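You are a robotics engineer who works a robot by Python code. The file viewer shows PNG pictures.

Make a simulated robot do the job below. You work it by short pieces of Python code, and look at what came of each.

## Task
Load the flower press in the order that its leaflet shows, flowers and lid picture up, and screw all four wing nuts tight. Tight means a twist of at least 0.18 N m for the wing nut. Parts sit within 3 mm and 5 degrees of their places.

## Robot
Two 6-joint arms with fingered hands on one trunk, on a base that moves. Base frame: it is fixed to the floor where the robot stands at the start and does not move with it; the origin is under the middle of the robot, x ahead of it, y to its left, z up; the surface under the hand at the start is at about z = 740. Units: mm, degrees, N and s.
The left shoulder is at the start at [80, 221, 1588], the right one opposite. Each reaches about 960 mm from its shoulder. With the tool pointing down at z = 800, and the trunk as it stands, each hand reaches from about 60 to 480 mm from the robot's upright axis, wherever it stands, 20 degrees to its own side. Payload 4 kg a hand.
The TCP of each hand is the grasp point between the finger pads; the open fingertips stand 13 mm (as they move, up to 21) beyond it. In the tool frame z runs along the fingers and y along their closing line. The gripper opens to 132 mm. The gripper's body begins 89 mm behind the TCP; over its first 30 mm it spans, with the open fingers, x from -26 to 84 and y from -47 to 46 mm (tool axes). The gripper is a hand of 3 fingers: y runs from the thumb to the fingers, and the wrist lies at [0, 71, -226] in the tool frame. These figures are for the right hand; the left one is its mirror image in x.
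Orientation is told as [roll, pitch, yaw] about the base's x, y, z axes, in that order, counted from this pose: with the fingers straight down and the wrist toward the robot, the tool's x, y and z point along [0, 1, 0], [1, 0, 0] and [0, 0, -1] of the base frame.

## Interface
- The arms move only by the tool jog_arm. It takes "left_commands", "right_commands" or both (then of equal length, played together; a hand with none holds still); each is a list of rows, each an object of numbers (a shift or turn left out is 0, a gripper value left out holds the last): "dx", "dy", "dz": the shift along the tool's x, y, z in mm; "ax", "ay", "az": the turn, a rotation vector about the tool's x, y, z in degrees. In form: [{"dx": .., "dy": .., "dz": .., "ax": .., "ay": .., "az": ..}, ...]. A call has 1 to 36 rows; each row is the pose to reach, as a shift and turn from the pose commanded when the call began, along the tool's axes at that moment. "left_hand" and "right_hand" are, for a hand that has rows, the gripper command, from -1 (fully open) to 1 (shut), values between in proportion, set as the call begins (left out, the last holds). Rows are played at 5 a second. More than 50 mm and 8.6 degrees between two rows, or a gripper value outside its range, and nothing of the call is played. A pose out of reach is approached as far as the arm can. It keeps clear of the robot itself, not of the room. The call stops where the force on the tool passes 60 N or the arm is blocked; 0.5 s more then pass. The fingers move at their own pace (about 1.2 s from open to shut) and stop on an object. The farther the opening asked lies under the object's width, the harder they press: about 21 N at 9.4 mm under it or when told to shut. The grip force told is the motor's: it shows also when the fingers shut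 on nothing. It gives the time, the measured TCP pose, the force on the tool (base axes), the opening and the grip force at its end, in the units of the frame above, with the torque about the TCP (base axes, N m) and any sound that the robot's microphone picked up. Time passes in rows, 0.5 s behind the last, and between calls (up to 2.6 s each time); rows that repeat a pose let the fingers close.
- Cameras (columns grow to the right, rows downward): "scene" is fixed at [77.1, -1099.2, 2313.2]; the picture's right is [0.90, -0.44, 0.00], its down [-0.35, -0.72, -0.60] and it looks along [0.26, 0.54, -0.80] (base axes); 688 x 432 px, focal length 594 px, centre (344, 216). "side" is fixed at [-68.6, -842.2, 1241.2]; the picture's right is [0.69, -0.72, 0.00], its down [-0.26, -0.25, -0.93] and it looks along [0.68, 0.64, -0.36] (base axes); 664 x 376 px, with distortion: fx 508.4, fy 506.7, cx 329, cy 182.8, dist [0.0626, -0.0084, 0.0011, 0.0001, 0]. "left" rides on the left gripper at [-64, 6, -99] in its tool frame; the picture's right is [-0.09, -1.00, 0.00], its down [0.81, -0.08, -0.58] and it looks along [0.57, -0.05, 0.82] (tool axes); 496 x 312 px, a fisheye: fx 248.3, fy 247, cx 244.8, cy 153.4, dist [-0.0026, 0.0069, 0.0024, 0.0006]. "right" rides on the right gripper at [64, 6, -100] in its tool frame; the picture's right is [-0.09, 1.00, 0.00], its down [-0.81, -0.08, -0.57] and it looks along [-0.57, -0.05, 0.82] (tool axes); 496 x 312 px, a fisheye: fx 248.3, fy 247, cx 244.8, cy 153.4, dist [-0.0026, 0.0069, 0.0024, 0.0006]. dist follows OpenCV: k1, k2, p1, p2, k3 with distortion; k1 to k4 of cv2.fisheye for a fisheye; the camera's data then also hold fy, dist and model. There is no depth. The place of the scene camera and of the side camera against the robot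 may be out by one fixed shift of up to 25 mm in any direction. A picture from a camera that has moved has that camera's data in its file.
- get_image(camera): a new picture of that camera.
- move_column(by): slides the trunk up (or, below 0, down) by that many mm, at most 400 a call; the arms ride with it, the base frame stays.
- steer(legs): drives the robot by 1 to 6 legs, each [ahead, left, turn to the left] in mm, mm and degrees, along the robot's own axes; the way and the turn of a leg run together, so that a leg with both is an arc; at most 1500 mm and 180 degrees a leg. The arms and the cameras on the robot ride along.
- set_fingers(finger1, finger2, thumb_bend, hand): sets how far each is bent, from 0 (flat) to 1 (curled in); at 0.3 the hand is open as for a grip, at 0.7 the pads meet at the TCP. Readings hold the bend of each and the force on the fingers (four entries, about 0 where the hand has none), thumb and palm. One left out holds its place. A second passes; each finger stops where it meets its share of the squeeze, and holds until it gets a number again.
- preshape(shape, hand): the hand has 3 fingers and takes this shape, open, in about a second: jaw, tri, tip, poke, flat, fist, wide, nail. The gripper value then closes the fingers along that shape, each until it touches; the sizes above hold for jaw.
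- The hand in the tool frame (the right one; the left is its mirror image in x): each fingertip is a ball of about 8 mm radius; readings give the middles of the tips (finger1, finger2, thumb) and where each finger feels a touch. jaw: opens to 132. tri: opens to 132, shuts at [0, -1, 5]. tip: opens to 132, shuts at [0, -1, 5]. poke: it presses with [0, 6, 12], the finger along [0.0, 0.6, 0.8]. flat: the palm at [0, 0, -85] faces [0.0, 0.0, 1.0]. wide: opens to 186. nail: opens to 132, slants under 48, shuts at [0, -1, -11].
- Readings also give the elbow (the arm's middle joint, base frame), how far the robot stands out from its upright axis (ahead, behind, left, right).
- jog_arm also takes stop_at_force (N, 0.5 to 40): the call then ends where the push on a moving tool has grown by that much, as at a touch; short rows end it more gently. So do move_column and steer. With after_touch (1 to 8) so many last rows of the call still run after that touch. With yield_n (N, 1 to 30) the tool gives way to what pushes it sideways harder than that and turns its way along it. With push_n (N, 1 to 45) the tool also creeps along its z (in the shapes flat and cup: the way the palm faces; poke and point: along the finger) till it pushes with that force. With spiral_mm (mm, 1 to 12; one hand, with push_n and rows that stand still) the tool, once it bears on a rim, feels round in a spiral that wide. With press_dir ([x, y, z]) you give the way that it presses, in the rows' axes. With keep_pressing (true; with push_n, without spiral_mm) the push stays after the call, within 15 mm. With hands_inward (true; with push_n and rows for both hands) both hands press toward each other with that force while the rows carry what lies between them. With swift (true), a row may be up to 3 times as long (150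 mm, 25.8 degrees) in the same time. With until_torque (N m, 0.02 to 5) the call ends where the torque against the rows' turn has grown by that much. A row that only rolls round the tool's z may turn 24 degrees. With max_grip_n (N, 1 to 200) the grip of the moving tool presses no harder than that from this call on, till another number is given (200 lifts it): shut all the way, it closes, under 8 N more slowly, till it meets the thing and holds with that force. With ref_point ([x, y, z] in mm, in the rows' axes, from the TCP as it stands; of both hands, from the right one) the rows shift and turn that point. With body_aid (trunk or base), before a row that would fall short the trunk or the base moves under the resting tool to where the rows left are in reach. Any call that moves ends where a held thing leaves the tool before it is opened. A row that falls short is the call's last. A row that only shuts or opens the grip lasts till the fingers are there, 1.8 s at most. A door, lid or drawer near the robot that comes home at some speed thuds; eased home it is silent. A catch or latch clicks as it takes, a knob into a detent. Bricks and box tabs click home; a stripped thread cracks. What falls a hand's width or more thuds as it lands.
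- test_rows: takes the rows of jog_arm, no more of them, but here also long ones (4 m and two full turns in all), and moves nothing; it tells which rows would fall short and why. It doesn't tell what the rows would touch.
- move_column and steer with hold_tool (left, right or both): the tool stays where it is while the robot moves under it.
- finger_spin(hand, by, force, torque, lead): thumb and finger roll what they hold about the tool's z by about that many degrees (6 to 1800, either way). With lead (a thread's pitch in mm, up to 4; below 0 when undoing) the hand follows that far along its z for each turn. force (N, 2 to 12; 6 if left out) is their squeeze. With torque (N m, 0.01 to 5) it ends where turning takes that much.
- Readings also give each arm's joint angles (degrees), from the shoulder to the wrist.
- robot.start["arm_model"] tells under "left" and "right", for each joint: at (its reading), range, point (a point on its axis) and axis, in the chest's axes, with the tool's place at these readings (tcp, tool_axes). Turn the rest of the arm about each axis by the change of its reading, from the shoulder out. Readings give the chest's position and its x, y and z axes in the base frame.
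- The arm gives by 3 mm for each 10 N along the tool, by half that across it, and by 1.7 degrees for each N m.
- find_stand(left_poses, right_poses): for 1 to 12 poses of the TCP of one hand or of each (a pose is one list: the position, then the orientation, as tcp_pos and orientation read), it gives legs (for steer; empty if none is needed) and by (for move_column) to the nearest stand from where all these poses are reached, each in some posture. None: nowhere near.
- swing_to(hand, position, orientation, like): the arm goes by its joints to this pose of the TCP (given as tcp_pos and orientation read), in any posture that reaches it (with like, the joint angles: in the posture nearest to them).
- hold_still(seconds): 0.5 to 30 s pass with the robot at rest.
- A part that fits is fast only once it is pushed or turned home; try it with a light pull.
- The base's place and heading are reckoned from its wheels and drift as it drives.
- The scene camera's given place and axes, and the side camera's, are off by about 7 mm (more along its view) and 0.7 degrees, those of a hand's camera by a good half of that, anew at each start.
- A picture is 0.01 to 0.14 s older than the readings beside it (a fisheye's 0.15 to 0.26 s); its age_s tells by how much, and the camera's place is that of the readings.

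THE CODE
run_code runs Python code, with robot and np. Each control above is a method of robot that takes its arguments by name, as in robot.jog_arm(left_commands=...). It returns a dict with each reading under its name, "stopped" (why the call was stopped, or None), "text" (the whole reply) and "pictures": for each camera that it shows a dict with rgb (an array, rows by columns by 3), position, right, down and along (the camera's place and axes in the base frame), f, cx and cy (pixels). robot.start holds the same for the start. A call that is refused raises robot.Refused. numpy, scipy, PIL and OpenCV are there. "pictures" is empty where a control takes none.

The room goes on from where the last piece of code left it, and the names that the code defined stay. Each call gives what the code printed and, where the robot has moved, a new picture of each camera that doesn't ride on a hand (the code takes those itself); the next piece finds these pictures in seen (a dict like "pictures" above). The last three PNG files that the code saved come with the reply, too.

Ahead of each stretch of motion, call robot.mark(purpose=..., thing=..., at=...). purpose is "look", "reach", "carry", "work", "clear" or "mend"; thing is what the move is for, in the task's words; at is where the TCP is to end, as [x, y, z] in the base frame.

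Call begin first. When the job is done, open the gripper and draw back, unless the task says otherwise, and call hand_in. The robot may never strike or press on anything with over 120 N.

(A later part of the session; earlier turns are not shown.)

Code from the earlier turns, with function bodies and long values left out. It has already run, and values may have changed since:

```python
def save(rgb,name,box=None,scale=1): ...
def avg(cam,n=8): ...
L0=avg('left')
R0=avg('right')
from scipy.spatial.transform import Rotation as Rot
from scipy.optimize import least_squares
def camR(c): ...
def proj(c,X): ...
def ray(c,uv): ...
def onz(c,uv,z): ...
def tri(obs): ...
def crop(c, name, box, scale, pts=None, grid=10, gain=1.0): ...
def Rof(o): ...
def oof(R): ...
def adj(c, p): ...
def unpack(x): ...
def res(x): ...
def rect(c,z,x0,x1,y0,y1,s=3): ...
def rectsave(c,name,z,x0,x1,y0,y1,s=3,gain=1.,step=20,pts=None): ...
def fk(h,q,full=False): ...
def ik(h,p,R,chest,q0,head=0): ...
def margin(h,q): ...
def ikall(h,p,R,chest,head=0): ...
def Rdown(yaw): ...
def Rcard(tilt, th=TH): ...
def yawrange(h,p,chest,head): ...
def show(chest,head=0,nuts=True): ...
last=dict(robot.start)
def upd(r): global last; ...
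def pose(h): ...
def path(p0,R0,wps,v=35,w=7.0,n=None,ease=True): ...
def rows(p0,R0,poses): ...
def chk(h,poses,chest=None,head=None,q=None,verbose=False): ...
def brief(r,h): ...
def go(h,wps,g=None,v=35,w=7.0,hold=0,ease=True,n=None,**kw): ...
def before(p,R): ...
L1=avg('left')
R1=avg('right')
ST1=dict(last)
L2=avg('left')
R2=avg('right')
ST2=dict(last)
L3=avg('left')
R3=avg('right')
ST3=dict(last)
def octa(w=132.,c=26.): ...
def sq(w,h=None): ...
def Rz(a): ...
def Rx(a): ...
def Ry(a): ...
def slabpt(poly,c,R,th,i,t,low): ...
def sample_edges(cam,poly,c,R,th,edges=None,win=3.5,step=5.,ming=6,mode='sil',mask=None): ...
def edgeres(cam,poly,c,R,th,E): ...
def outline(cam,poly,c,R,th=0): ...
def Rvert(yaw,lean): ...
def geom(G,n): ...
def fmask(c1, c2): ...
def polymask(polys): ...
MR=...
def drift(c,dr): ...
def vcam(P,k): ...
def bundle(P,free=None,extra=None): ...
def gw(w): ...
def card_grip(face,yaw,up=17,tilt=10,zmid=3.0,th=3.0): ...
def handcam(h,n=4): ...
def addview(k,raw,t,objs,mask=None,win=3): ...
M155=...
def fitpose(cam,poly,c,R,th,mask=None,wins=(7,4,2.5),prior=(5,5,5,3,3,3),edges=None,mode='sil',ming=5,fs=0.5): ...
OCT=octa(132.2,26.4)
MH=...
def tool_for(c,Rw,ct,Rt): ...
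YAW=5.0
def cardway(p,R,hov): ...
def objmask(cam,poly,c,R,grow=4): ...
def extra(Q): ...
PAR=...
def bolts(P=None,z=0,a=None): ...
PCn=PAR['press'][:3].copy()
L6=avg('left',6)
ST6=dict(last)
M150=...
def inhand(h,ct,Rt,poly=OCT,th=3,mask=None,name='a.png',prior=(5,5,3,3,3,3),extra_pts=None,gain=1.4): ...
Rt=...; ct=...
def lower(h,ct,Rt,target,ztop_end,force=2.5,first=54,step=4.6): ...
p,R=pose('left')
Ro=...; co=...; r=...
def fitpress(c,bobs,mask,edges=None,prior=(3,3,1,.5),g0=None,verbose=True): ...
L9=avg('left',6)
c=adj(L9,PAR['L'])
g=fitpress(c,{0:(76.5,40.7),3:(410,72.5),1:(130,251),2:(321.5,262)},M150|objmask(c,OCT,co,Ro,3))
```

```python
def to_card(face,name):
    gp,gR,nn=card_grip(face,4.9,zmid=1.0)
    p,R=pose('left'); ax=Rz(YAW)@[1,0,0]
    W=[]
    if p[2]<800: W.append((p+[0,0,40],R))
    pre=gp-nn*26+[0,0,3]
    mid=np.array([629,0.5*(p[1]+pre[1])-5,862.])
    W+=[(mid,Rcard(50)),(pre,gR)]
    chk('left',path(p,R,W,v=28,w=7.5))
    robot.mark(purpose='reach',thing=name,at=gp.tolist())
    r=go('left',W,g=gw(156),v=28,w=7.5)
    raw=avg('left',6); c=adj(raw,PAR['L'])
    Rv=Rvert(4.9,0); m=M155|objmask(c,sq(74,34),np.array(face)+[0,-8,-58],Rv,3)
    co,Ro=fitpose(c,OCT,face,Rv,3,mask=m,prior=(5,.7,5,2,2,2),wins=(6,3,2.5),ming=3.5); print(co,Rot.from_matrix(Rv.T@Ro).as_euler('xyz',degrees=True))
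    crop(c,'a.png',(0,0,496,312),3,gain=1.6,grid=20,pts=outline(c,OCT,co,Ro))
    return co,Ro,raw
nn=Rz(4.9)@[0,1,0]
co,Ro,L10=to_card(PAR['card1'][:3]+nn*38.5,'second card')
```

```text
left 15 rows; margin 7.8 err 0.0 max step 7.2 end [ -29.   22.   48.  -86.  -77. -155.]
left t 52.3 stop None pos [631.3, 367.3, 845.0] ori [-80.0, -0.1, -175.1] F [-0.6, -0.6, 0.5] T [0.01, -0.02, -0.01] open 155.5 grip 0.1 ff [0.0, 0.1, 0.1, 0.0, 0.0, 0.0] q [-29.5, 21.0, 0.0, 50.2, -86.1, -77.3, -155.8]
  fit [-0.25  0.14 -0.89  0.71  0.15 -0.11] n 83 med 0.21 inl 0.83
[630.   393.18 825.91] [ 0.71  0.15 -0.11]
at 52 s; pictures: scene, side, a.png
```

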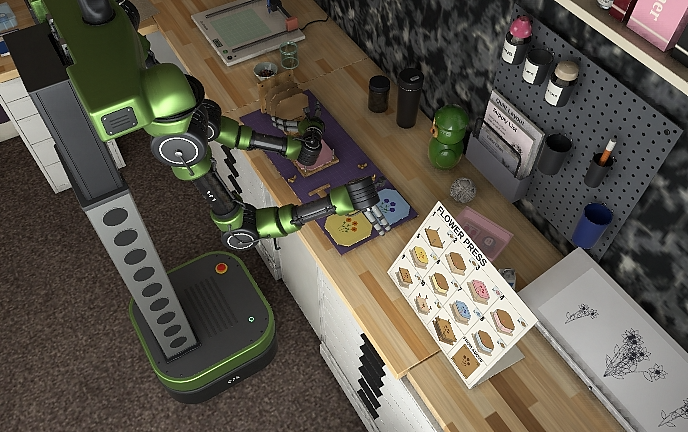

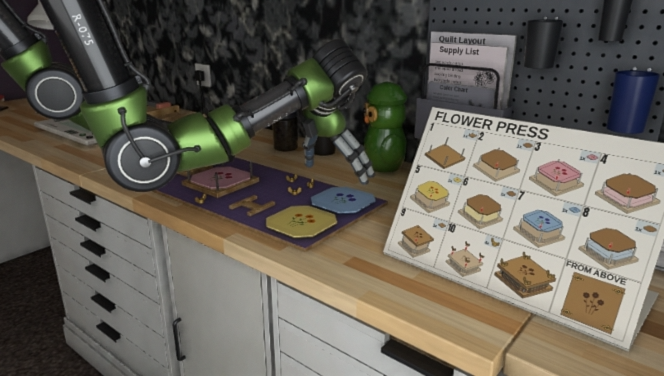

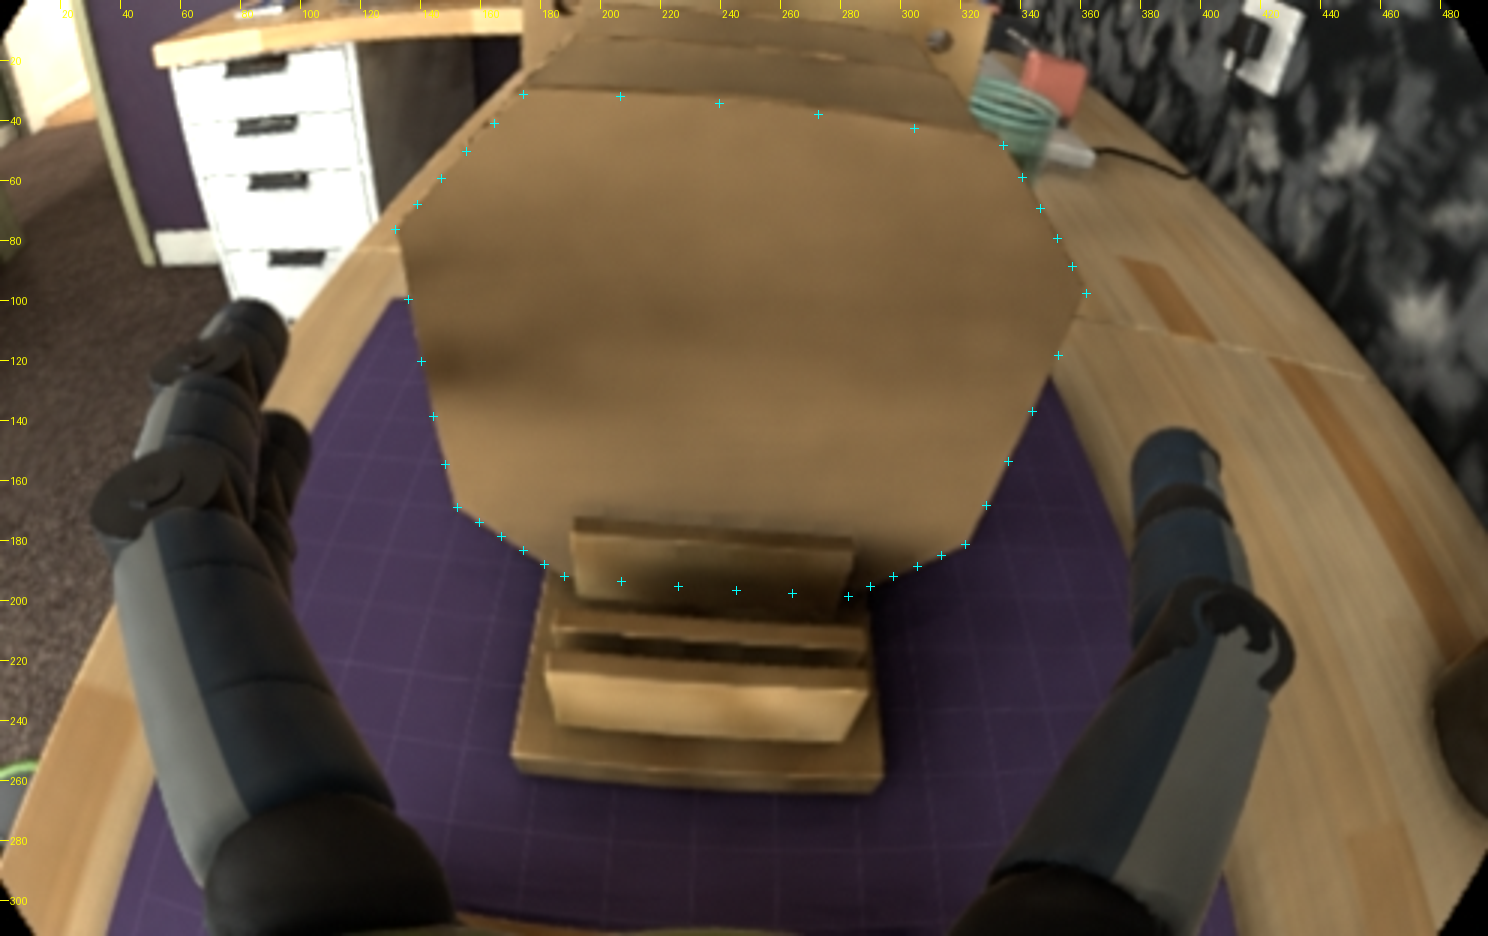

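```python
def take_card(face,name):
    gp,gR,nn=card_grip(face,4.9,zmid=1.0)
    r=go('left',[(gp,gR)],v=14)
    r=upd(robot.jog_arm(left_commands=[{}]*2,left_hand=1,max_grip_n=9)); brief(r,'left'); t=r.get('left_touch'); print(t,r['left_fingertips'])
    if t is None or any(x is None for x in t) or r['left_opening']<129 or max(x[2] for x in t)>4.8: print('CHECK'); return None
    t=np.array(t); p,R=pose('left')
    ct=np.array([15.5,((t[0,1]+t[1,1])/2+t[2,1])/2,t[:,2].mean()+15.5*0.165]); Rt=R.T@Rvert(4.9,0.6)
    hov=tool_for(PCn+[-0.5,0.3,62],Rz(YAW),ct,Rt); W=cardway(p,R,hov); chk('left',path(p,R,W,v=24,w=6.5))
    robot.mark(purpose='carry',thing=name,at=(hov[0]-[0,0,48]).tolist())
    r=go('left',W,v=24,w=6.5); print(r.get('left_touch'))
    return inhand('left',ct,Rt,gain=1.7)
out=take_card(co,'second card')
if out: ct,Rt,c=out; crop(c,'b.png',(110,0,390,110),5,gain=2,grid=10,pts=proj(c,bolts(z=45.5)))
```

```text
left t 53.5 stop None pos [631.0, 392.4, 842.1] ori [-79.9, -0.1, -175.1] F [0.8, -0.5, -0.3] T [-0.01, 0.03, 0.0] open 155.5 grip 0.1 ff [0.0, 0.1, 0.0, 0.0, 0.0, 0.1] q [-26.6, 18.8, 0.0, 53.3, -86.7, -74.6, -156.9]
left t 55.2 stop None pos [631.0, 392.5, 842.2] ori [-79.9, -0.1, -175.1] F [-0.6, 1.1, 0.8] T [0.02, 0.0, -0.03] open 129.8 grip 9.0 ff [4.8, 4.2, 0.1, 0.0, 8.9, 0.0] q [-26.6, 18.7, 0.0, 53.3, -86.7, -74.6, -156.9]
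[[-11.5, 69.0, -1.8], [11.0, 68.6, 1.8], [-0.1, -64.1, -0.1]] [[-12.0, 75.4, 3.9], [12.2, 74.3, 3.9], [0.4, -70.9, 4.1]]
left 18 rows; margin 2.6 err 0.0 max step 6.7 end [ -14.    6.   98.   -2.  -63. -162.]
left t 59.4 stop None pos [624.2, 243.1, 823.3] ori [9.5, 0.2, -175.3] F [0.0, -0.4, 0.2] T [0.01, 0.0, 0.0] open 130.1 grip 8.8 ff [4.5, 4.5, 0.0, 0.0, 9.0, 0.1] q [-14.0, 5.2, 0.0, 99.2, -2.1, -63.2, -162.3]
[[-11.2, 68.3, -1.9], [11.2, 68.1, 1.7], [-0.7, -64.4, 0.2]]
  fit [-1.09 -1.23 -0.82 -1.24 -0.15  0.24] n 87 med 0.11 inl 0.95
  obj [622.16 225.94 822.54] [-1.24 -0.35  5.04] in tool [16.58  3.44  3.54]
at 59 s; pictures: scene, side, a.png, b.png
```

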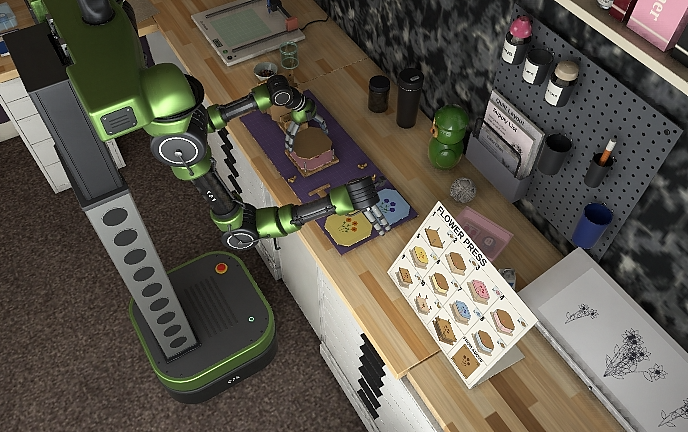

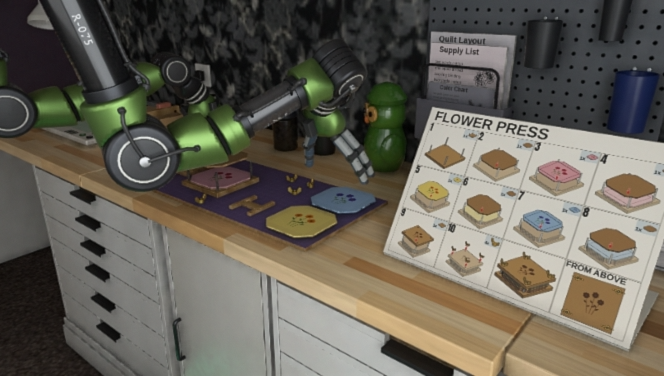

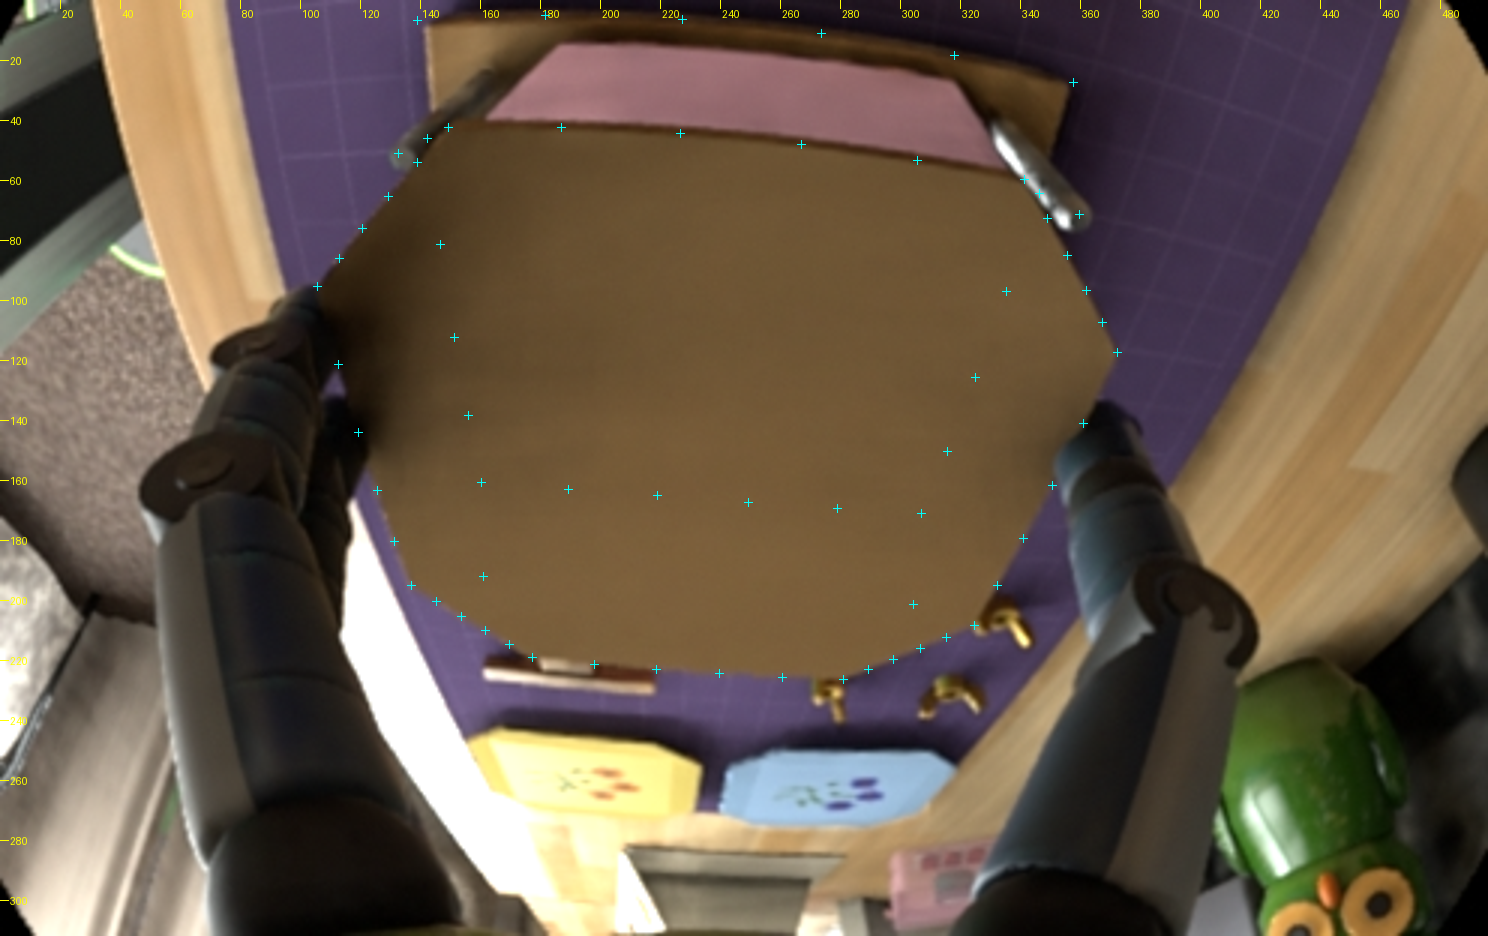

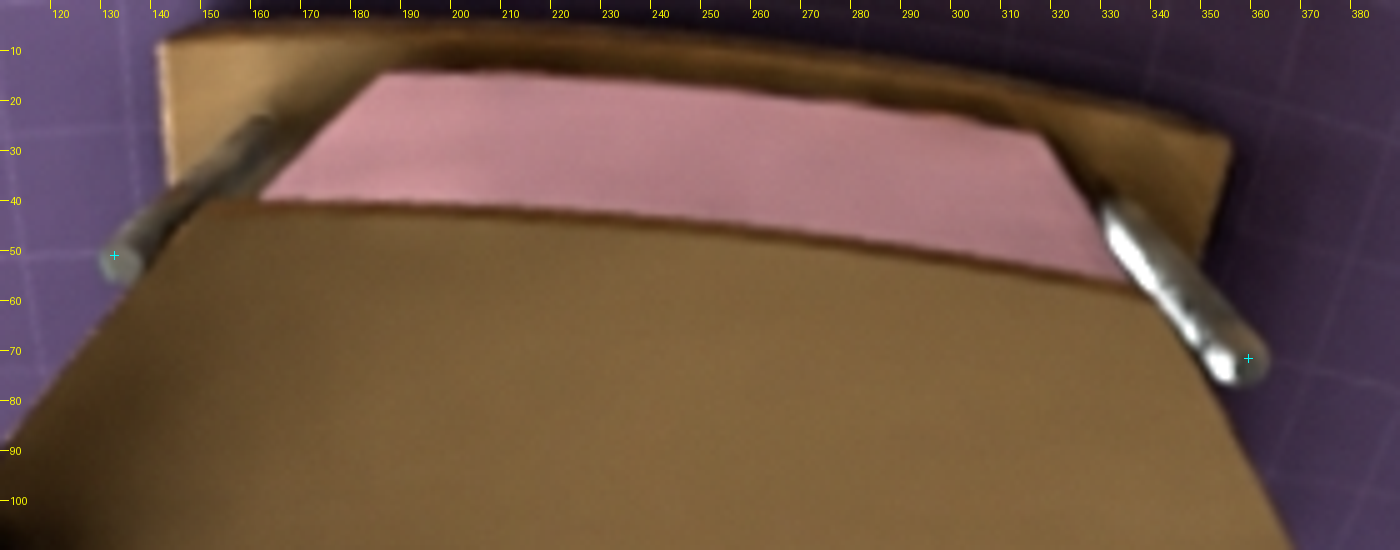

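```python
def place(h,ct,Rt,target,zend,name,nlayer):
    r=lower(h,ct,Rt,target,zend)
    p,R=pose(h)
    if (p+R@ct)[2]<zend+10:
        robot.mark(purpose='clear',thing=name,at=(p+[0,0,60]).tolist())
        r=upd(robot.jog_arm(**{h+'_commands':[{}]*2,h+'_hand':gw(152)})); brief(r,h)
        c=handcam(h,6); m=M150 if h=='left' else M150[:,::-1]|MR
        co,Ro=fitpose(c,OCT,np.r_[target[:2],PCn[2]+3.2*nlayer],Rz(5),3,mask=m,prior=(5,5,2,.5,.5,3),mode='top',wins=(5,3,2)); print(co,Rot.from_matrix(Ro).as_euler('xyz',degrees=True))
        crop(c,'a.png',(0,0,496,312),3,gain=1.6,grid=20,pts=np.vstack([outline(c,OCT,co,Ro),proj(c,bolts(z=45.5))]))
        return c,co,Ro
out=place('left',ct,Rt,np.array([623.4,225.3]),768.5,'second card',3)
```

```text
left t 62.8 stop stopped in row 12 (left hand): the force on the tool changed by as much as was asked; the commanded pose now lies on the row's line, as far along as the tool got pos [626.4, 240.4, 772.4] ori [8.4, -0.1, -175.3] F [0.8, -0.4, 1.4] T [-0.01, 0.04, -0.02] open 128.5 grip 9.2 ff [4.5, 4.7, 0.0, 0.0, 9.2, 0.0] q [-14.8, 5.3, 0.0, 90.7, -3.8, -55.6, -161.2]
[[-12.1, 67.9, -1.1], [11.0, 67.9, 2.6], [0.1, -63.9, 0.8]]
obj [624.36 223.26 771.33] tips [766.54 769.38 768.28]
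left t 64.1 stop None pos [626.4, 240.4, 772.2] ori [8.4, -0.1, -175.3] F [-0.5, -0.4, -0.1] T [0.02, 0.0, -0.03] open 152.1 grip 0.1 ff [0.1, 0.1, 0.0, 0.1, 0.1, 0.0] q [-14.8, 5.3, 0.0, 90.7, -3.8, -55.5, -161.2]
  fit [ 0.41 -0.99  3.69 -0.12 -0.03 -0.31] n 102 med 0.11 inl 0.93
[623.9  224.35 773.7 ] [-0.12 -0.03  4.69]
at 64 s; pictures: scene, side, a.png
```

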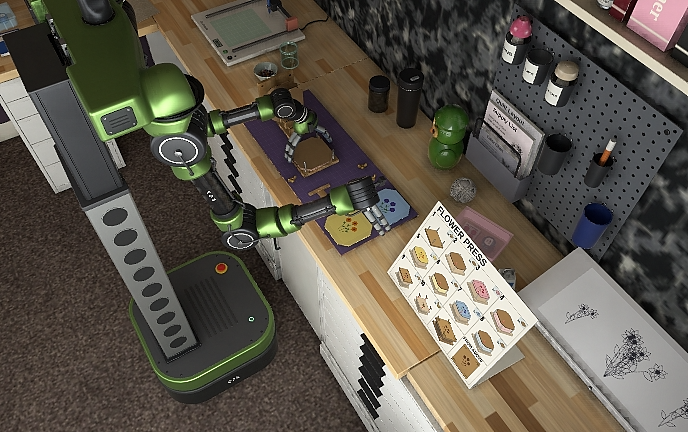

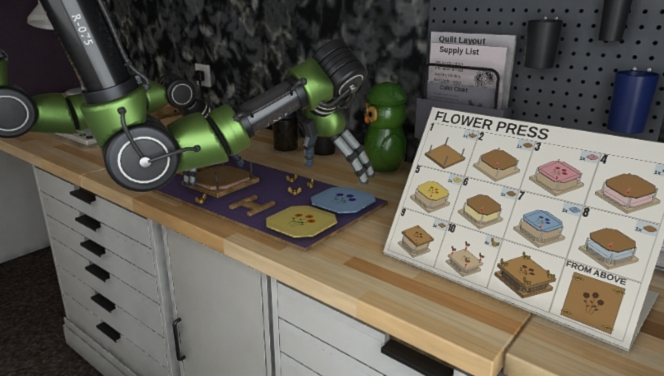

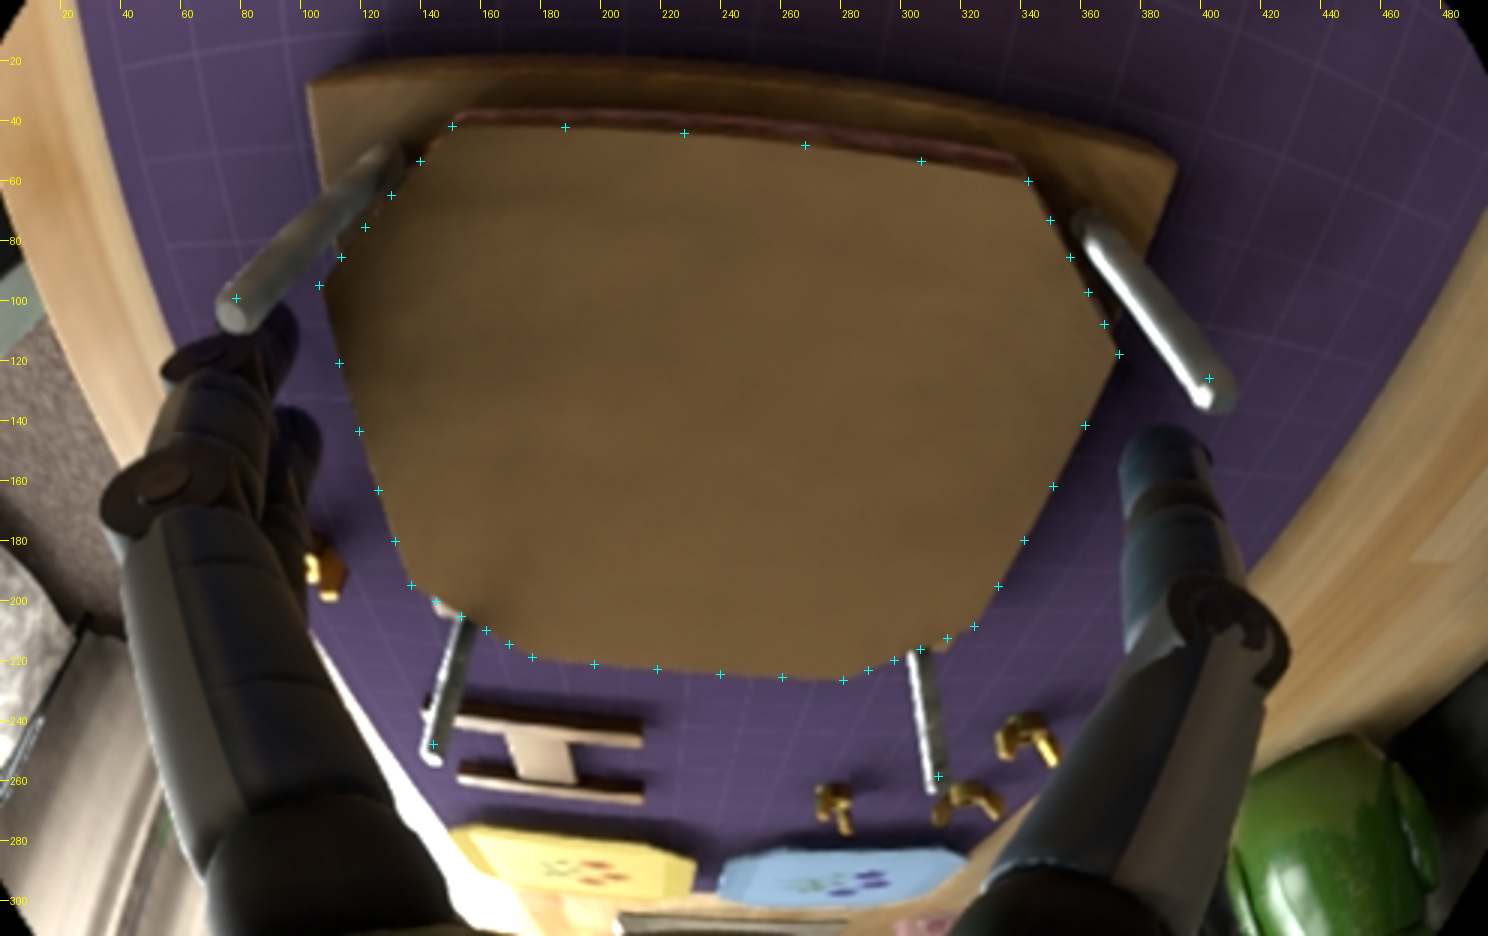

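```python
c,co,Ro=out
g=fitpress(c,{0:(77,105.5),3:(406,131.5),1:(144,252.5),2:(313,262)},M150|objmask(c,OCT,co,Ro,5),prior=(3,3,3,.5))
print(co-g[:3])
def mount(raw,st,h):
    p,R=np.array(st[h+'_tcp_pos']),Rof(st[h+'_orientation']); return R.T@(raw['position']-p), camR(raw)@R
raw=avg('left',1)
for nm,rw,st in(('L0',L0,robot.start),('L1',L1,ST1),('L2',L2,ST2),('L3',L3,ST3),('L6',L6,ST6),('now',raw,last)):
    a,b=mount(rw,st,'left'); print(nm,a,np.degrees(Rot.from_matrix(b@mount(L0,robot.start,'left')[1].T).as_rotvec()))
print([robot.get_image(camera='left')['pictures']['left']['position'] for i in range(4)])
```

```text
press [624.3  225.77 762.41   4.78] 15 [-0.13 -3.47  0.24 -1.45 -0.13 -1.66  0.18 -0.27]
[-0.4  -1.42 11.29]
L0 [-63.47   4.15 -99.5 ] [0. 0. 0.]
L1 [-62.55   4.76 -98.41] [-0.02 -0.07  0.11]
L2 [-66.58   6.03 -99.61] [-0.06 -0.14 -0.03]
L3 [-65.47   6.71 -98.63] [-0.26  0.   -0.03]
L6 [-64.32   7.38 -99.68] [-0.11 -0.08 -0.05]
now [ -64.61    6.43 -101.72] [-0.02 -0.04 -0.  ]
[array([613.7, 318.4, 863.4]), array([613.7, 318.4, 863.4]), array([613.7, 318.4, 863.4]), array([613.7, 318.4, 863.4])]
at 64 s; pictures: none, as the robot has not moved
```

```python
NOM={'left':(np.array([-64.,6,-99.5]),None),'right':(np.array([64.,6,-99.8]),None)}
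for h,lst in(('left',((L0,robot.start),(L1,ST1),(L2,ST2),(L3,ST3),(L6,ST6))),('right',((R0,robot.start),(R1,ST1),(R2,ST2),(R3,ST3)))):
    ms=[mount(a,b,h) for a,b in lst]; print(np.mean([m[0] for m in ms],0))
    NOM[h]=(NOM[h][0],Rot.from_matrix(np.array([m[1] for m in ms])).mean().as_matrix())
def fuse(raw,h):
    p,R=pose(h); d=dict(raw); d['position']=0.5*(np.array(raw['position'])+p+R@NOM[h][0])
    M=Rot.from_matrix(np.array([camR(raw),NOM[h][1]@R.T])).mean().as_matrix(); d['right'],d['down'],d['along']=M; return d
def handcam(h,n=4): return adj(fuse(avg(h,n),h),PAR['L' if h=='left' else 'R'])
def toolof(c,h):
    c0=adj(c,np.zeros(6)); P=PAR['L' if h=='left' else 'R']; M=Rot.from_rotvec(np.radians(P[3:6])).as_matrix()@camR(c)
    R=M.T@NOM[h][1]; return c['position']-M.T@P[:3]-R@NOM[h][0],R
def inhand(h,ct,Rt,poly=OCT,th=3,mask=None,name='a.png',prior=(5,5,3,3,3,3),gain=1.4):
    c=handcam(h); p,R=toolof(c,h)
    co,Ro=fitpose(c,poly,p+R@ct,R@Rt,th,mask=mask if mask is not None else (MH if h=='left' else MR),prior=prior,wins=(6,3,2.5)); print('  obj',co,Rot.from_matrix(Ro).as_euler('xyz',degrees=True),'in tool',R.T@(co-p),'tool by cam-reading',p-pose(h)[0])
    if name: crop(c,name,(0,0,496,312),3,gain=gain,grid=20,pts=np.vstack([outline(c,poly,co,Ro),proj(c,bolts(z=45.5)),outline(c,*geom(PAR,'press'))]))
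    last[h+'_tcp_pos']=p.tolist(); last[h+'_orientation']=oof(R).tolist()
    return R.T@(co-p),R.T@Ro,c
def both(WL,WR,gl=None,gr=None,v=30,w=7,**kw):
    n=max(len(path(*pose('left'),WL,v,w)),len(path(*pose('right'),WR,v,w)))
    PL=path(*pose('left'),WL,v,w,n=n); PR=path(*pose('right'),WR,v,w,n=n); chk('left',PL); chk('right',PR)
    a=dict(left_commands=rows(*pose('left'),PL),right_commands=rows(*pose('right'),PR))
    t=robot.test_rows(**a)['text']
    if 'every row is in reach' not in t: print(t); return None
    if gl is not None: a['left_hand']=gl
    if gr is not None: a['right_hand']=gr
    r=upd(robot.jog_arm(**a,**kw)); brief(r,'left'); brief(r,'right'); return r
LPARK=(np.array([590,410,955.]),Rcard(55))
p,R=pose('left'); WL=[(p+[0,0,42],R),(np.array([615,300,900.]),Rcard(68)),LPARK]
ye=PAR['yellow'][:3].copy(); Ry_=Rdown(-85)
WR=[(ye+[6,-10,55],Ry(-5)@Ry_),(ye+[0,0,25],Ry_)]
chk('left',path(p,R,WL),verbose=True); chk('right',path(*pose('right'),WR))
```

```text
[-64.48   5.81 -99.17]
[  64.79    6.36 -100.24]
    [626. 240. 789.] [ -14.    6.   92.   -3.  -58. -162.] 0.0
    [626. 240. 817.] [ -15.    6.   96.   -4.  -63. -162.] 0.0
    [626. 245. 837.] [ -17.    8.   99.  -11.  -68. -161.] 0.0
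    [624. 254. 855.] [ -19.    9.  100.  -16.  -72. -162.] 0.0
    [621. 268. 871.] [ -20.    9.  102.  -21.  -76. -164.] 0.0
    [618. 284. 886.] [ -21.   10.  102.  -26.  -79. -167.] 0.0
    [615. 301. 901.] [ -22.   10.  103.  -31.  -81. -170.] 0.0
    [611. 321. 915.] [ -21.   10.  105.  -33.  -82. -173.] 0.0
    [605. 346. 929.] [ -19.    9.  108.  -34.  -83. -177.] 0.0
    [598. 375. 942.] [ -17.    8.  110.  -35.  -83. -181.] 0.0
    [593. 399. 951.] [ -15.    7.  112.  -36.  -83. -185.] 0.0
    [590. 410. 955.] [ -14.    7.  113.  -36.  -83. -186.] 0.0
left 12 rows; margin -14.4 err 0.0 max step 6.4 end [ -14.    7.  113.  -36.  -83. -186.]
right 6 rows; margin 7.2 err 0.0 max step 4.3 end [  15.    9.   89.   40. -105.   83.]
at 64 s; pictures: none, as the robot has not moved
```

```python
LPARK=(np.array([610,415,950.]),Rz(25)@Rcard(60))
p,R=pose('left'); WL=[(p+[0,0,42],R),(np.array([620,300,905.]),Rz(10)@Rcard(72)),LPARK]
chk('left',path(p,R,WL))
robot.mark(purpose='reach',thing='yellow blotter',at=[599,-106,761.5])
r=upd(robot.preshape(shape='wide',hand='right'))
r=both(WL,WR,gr=gw(148))
print(r['right_fingertips'])
MR150=polymask([[(82,143),(122,140),(128,240),(168,312),(80,312),(55,220)],[(378,103),(418,103),(460,175),(436,312),(335,312),(372,150)]])
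c=handcam('right'); co,Ro=fitpose(c,OCT,ye,Rz(5),3,mask=MR150,prior=(5,5,1,.5,.5,3),wins=(7,3,2)); print(co,Rot.from_matrix(Ro).as_euler('xyz',degrees=True))
crop(c,'a.png',(0,0,496,312),3,gain=1.1,grid=20,pts=outline(c,OCT,co,Ro))
```

```text
left 11 rows; margin 5.7 err 0.0 max step 7.6 end [ -12.   17.  100.  -44.  -93. -166.]
left 12 rows; margin 5.7 err 0.0 max step 7.5 end [ -12.   17.  100.  -44.  -93. -166.]
right 12 rows; margin 7.2 err 0.0 max step 2.5 end [  15.    9.   89.   40. -105.   83.]
left t 68.2 stop None pos [608.6, 415.6, 950.5] ori [-29.9, -0.3, -150.0] F [0.2, -0.5, 0.4] T [0.0, -0.02, -0.04] open 152.2 grip 0.1 ff [0.0, 0.1, 0.1, 0.0, 0.0, 0.0] q [-11.9, 16.8, 0.0, 100.9, -43.8, -93.5, -166.7]
right t 68.2 stop None pos [598.7, -105.5, 786.5] ori [0.3, -0.2, -85.0] F [0.6, -0.3, 0.0] T [-0.01, 0.03, -0.01] open 148.3 grip 0.0 ff [0.0, 0.0, 0.0, 0.0, 0.0, 0.0] q [15.1, 7.5, 0.0, 90.6, 40.1, -105.6, 83.2]
[[12.1, 82.0, 1.6], [-12.3, 81.5, 1.7], [-0.6, -83.0, -0.9]]
  fit [-0.64 -0.2   0.32 -0.05  0.07 -0.1 ] n 107 med 0.07 inl 0.98
[ 598.29 -106.32  761.3 ] [-0.05  0.07  4.9 ]
at 68 s; pictures: scene, side, a.png
```

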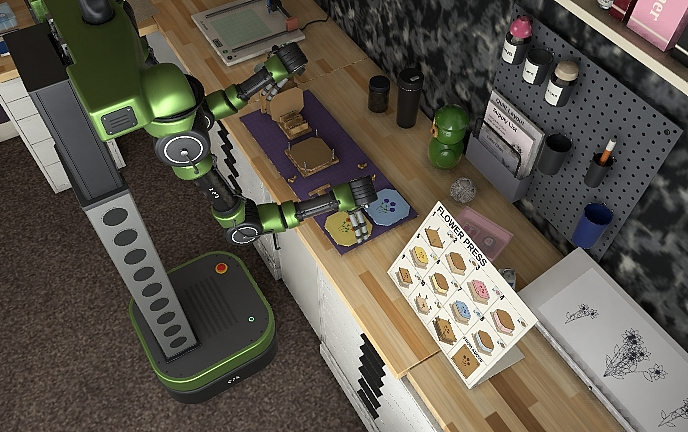

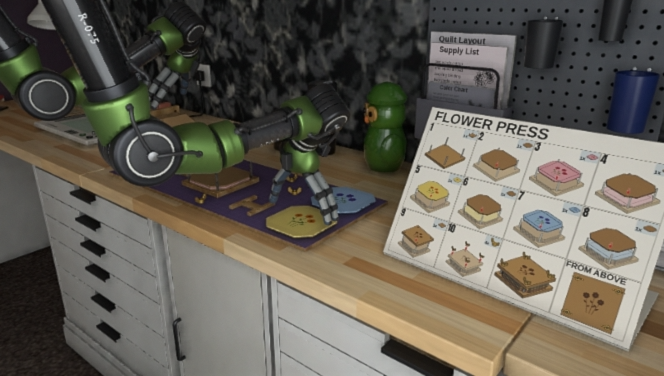

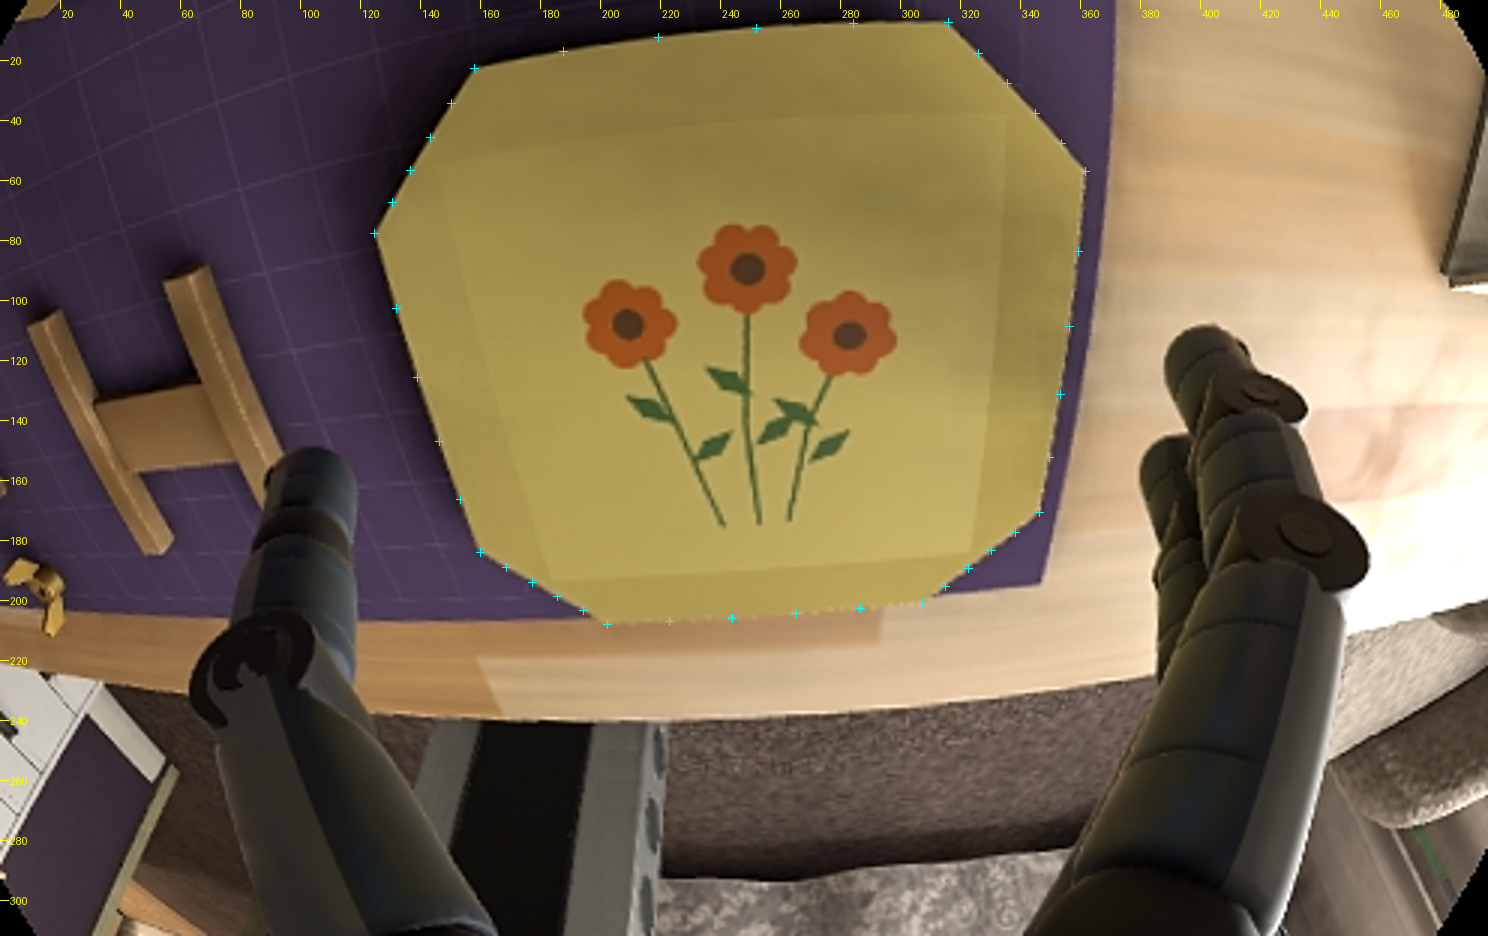

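```python
def take_blotter(co,Ro,name):
    yaw=Rot.from_matrix(Ro).as_euler('xyz',degrees=True)[2]; Rg=Rdown(yaw-90)
    gp=np.r_[co[:2],761.2]+Rz(5)@[0,1.0,0]
    r=go('right',[(gp,Rg)],v=14)
    r=upd(robot.jog_arm(right_commands=[{}]*2,right_hand=1,max_grip_n=9)); brief(r,'right'); t=r.get('right_touch'); print(t,r['right_fingertips'])
    p,R=pose('right'); ct,Rt=R.T@(co-p),R.T@Ro
    ct,Rt,c=inhand('right',ct,Rt,gain=1.1)
    return ct,Rt,(t is not None and all(x is not None and x[2]<4 for x in t) and r['right_opening']>128.8)
ct,Rt,ok=take_blotter(co,Ro,'yellow blotter')
def carry_blotter(ct,Rt,name):
    robot.mark(purpose='carry',thing=name,at=[624,226,777])
    p,R=pose('right'); hov=tool_for(PCn+[0,0,60],Rz(YAW),ct,Rt)
    d=hov[0]-p; W=[(p+[0,0,8],R),(p+[0,0,38]+d*[.03,.03,0],R),(np.r_[(p+0.6*d)[:2],826.],hov[1]),hov]
    chk('right',path(p,R,W,v=28))
    r=go('right',W,v=28); print(r.get('right_touch'))
    ct,Rt,c=inhand('right',ct,Rt,gain=1.3)
    crop(c,'b.png',(110,0,390,110),5,gain=1.8,grid=10,pts=proj(c,bolts(z=45.5)))
    return ct,Rt,c
print(ok)
if ok: ct,Rt,c=carry_blotter(ct,Rt,'yellow blotter')
```

```text
right t 69.5 stop None pos [597.6, -104.9, 760.3] ori [-0.1, 0.3, -85.1] F [-0.5, -0.5, -0.6] T [-0.01, 0.0, -0.03] open 148.3 grip 0.1 ff [0.0, 0.0, 0.0, 0.0, 0.0, 0.0] q [15.2, 7.8, 0.0, 86.0, 39.6, -102.8, 80.6]
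right t 70.9 stop None pos [598.9, -105.9, 761.2] ori [-0.1, 0.2, -85.1] F [-0.8, 0.1, 3.4] T [-0.01, 0.0, -0.03] open 128.9 grip 8.5 ff [4.9, 4.9, 0.0, 0.1, 9.1, 0.0] q [15.2, 7.8, 0.0, 86.2, 39.6, -102.9, 80.7]
[[12.2, 67.5, 2.7], [-12.0, 67.0, 2.5], [-0.7, -64.8, 2.2]] [[11.9, 73.3, 4.8], [-12.1, 72.2, 4.9], [0.2, -72.7, 4.3]]
  fit [ 1.14 -0.26 -0.75  0.04 -0.18 -0.03] n 91 med 0.09 inl 0.99
  obj [ 599.13 -107.05  760.89] [-0.03 -0.1   4.86] in tool [0.5  0.63 0.64] tool by cam-reading [-0.32 -0.57  0.34]
True
right 16 rows; margin 8.4 err 0.0 max step 4.1 end [-25.  22.  75.  37. -81. 114.]
right t 75.4 stop None pos [622.4, 227.0, 819.9] ori [-0.2, 0.3, -85.1] F [0.0, -0.4, -1.2] T [0.02, 0.02, -0.02] open 128.8 grip 8.7 ff [4.4, 4.3, 0.0, 0.0, 8.7, 0.0] q [-24.6, 21.4, 0.0, 77.1, 36.5, -81.3, 114.4]
[[11.9, 66.5, 2.1], [-11.7, 67.5, 2.3], [-0.7, -64.7, 3.1]]
  fit [ 0.1  -0.43 -0.71 -0.18  0.03 -0.04] n 86 med 0.15 inl 0.93
  obj [624.   224.78 818.24] [-0.15 -0.01  4.87] in tool [0.6  1.06 1.35] tool by cam-reading [ 0.91 -1.21 -0.3 ]
at 75 s; pictures: scene, side, a.png, b.png
```

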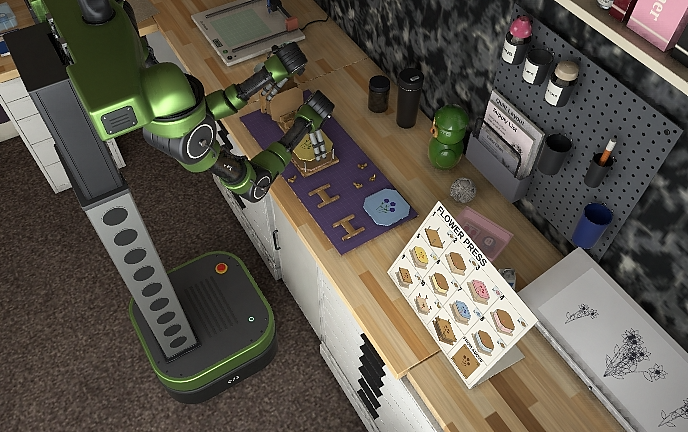

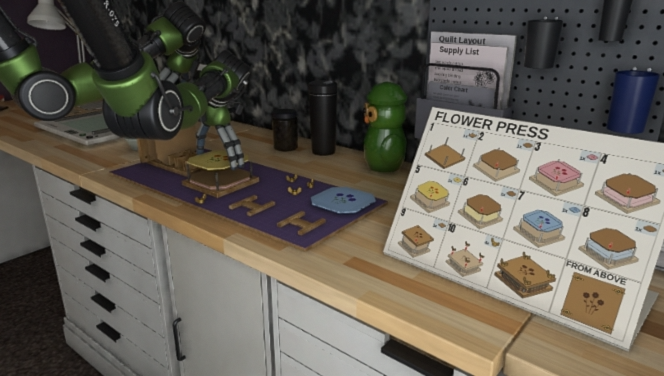

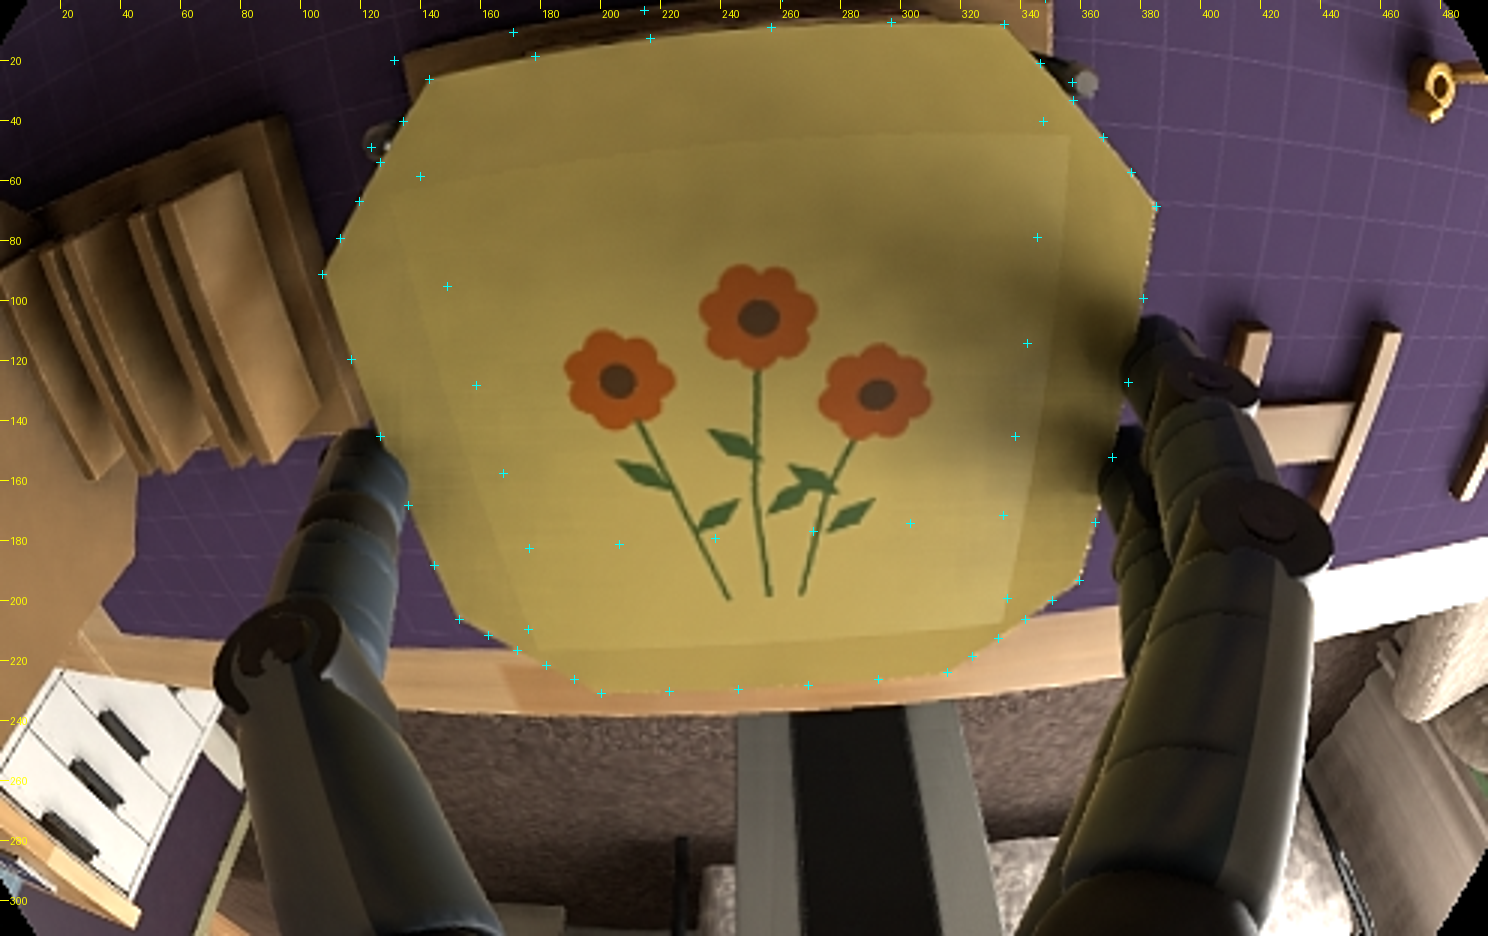

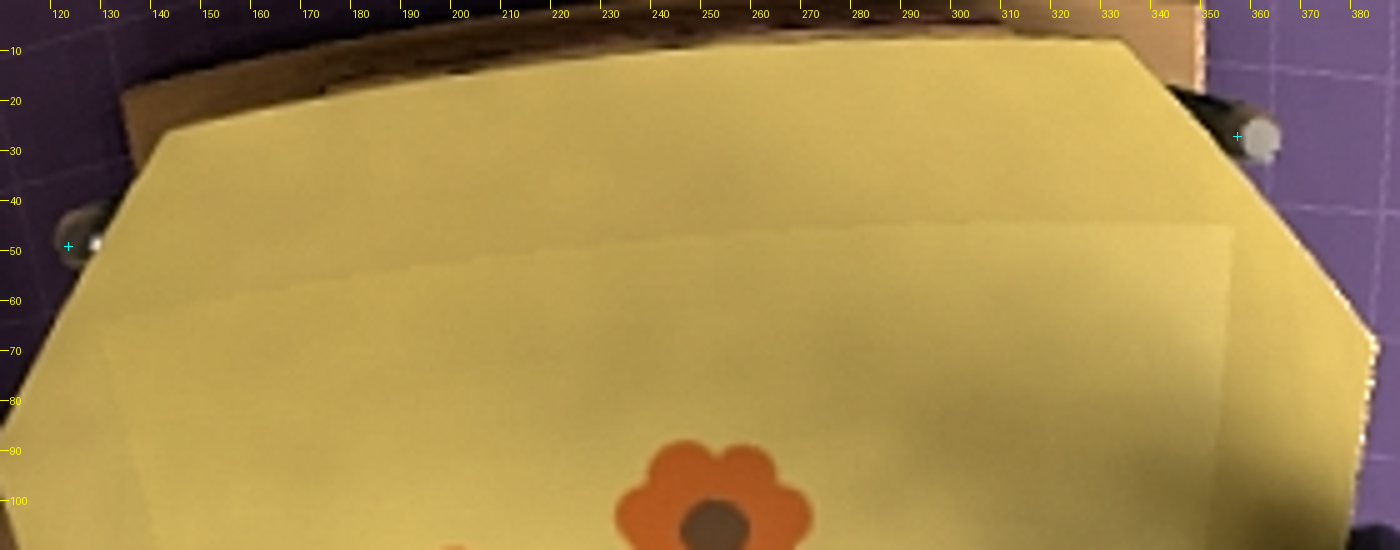

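```python
p,R=pose('right'); co,Ro=p+R@ct,R@Rt
g=fitpress(c,{3:(125,47.5),2:(362,28)},MR|objmask(c,OCT,co,Ro,6),prior=(3,3,1.5,.5)); print(g[:3]-co)
out=place('right',ct,Rt,g[:2]+[-0.3,0],771.5,'yellow blotter',4)
```

```text
press [624.65 224.48 761.76   4.56] 5 [ 0.03 -0.14 -0.1  -0.21]
[  0.65  -0.3  -56.48]
right t 78.6 stop stopped in row 12 (right hand): the force on the tool changed by as much as was asked; the commanded pose now lies on the row's line, as far along as the tool got pos [623.2, 225.2, 777.6] ori [-0.1, 0.3, -85.1] F [0.0, -0.4, 1.1] T [0.04, 0.0, 0.04] open 128.8 grip 8.8 ff [4.2, 4.3, 0.0, 0.0, 8.6, 0.0] q [-24.5, 21.6, 0.0, 69.8, 37.4, -75.6, 109.9]
[[11.8, 67.0, 2.2], [-11.3, 67.1, 1.9], [-0.1, -65.4, 2.5]]
obj [623.89 224.2  776.25] tips [772.4  772.34 774.18]
right t 80.0 stop None pos [622.9, 225.1, 777.4] ori [-0.2, 0.3, -85.1] F [-0.3, 0.2, -0.5] T [0.0, -0.01, 0.03] open 152.5 grip 0.0 ff [0.0, 0.0, 0.0, 0.0, 0.0, 0.0] q [-24.6, 21.6, 0.0, 69.7, 37.4, -75.6, 110.0]
  fit [-1.05 -0.3   2.97  0.02  0.07 -0.07] n 86 med 0.08 inl 0.99
[623.33 224.09 776.18] [0.02 0.07 4.93]
at 80 s; pictures: scene, side, a.png
```

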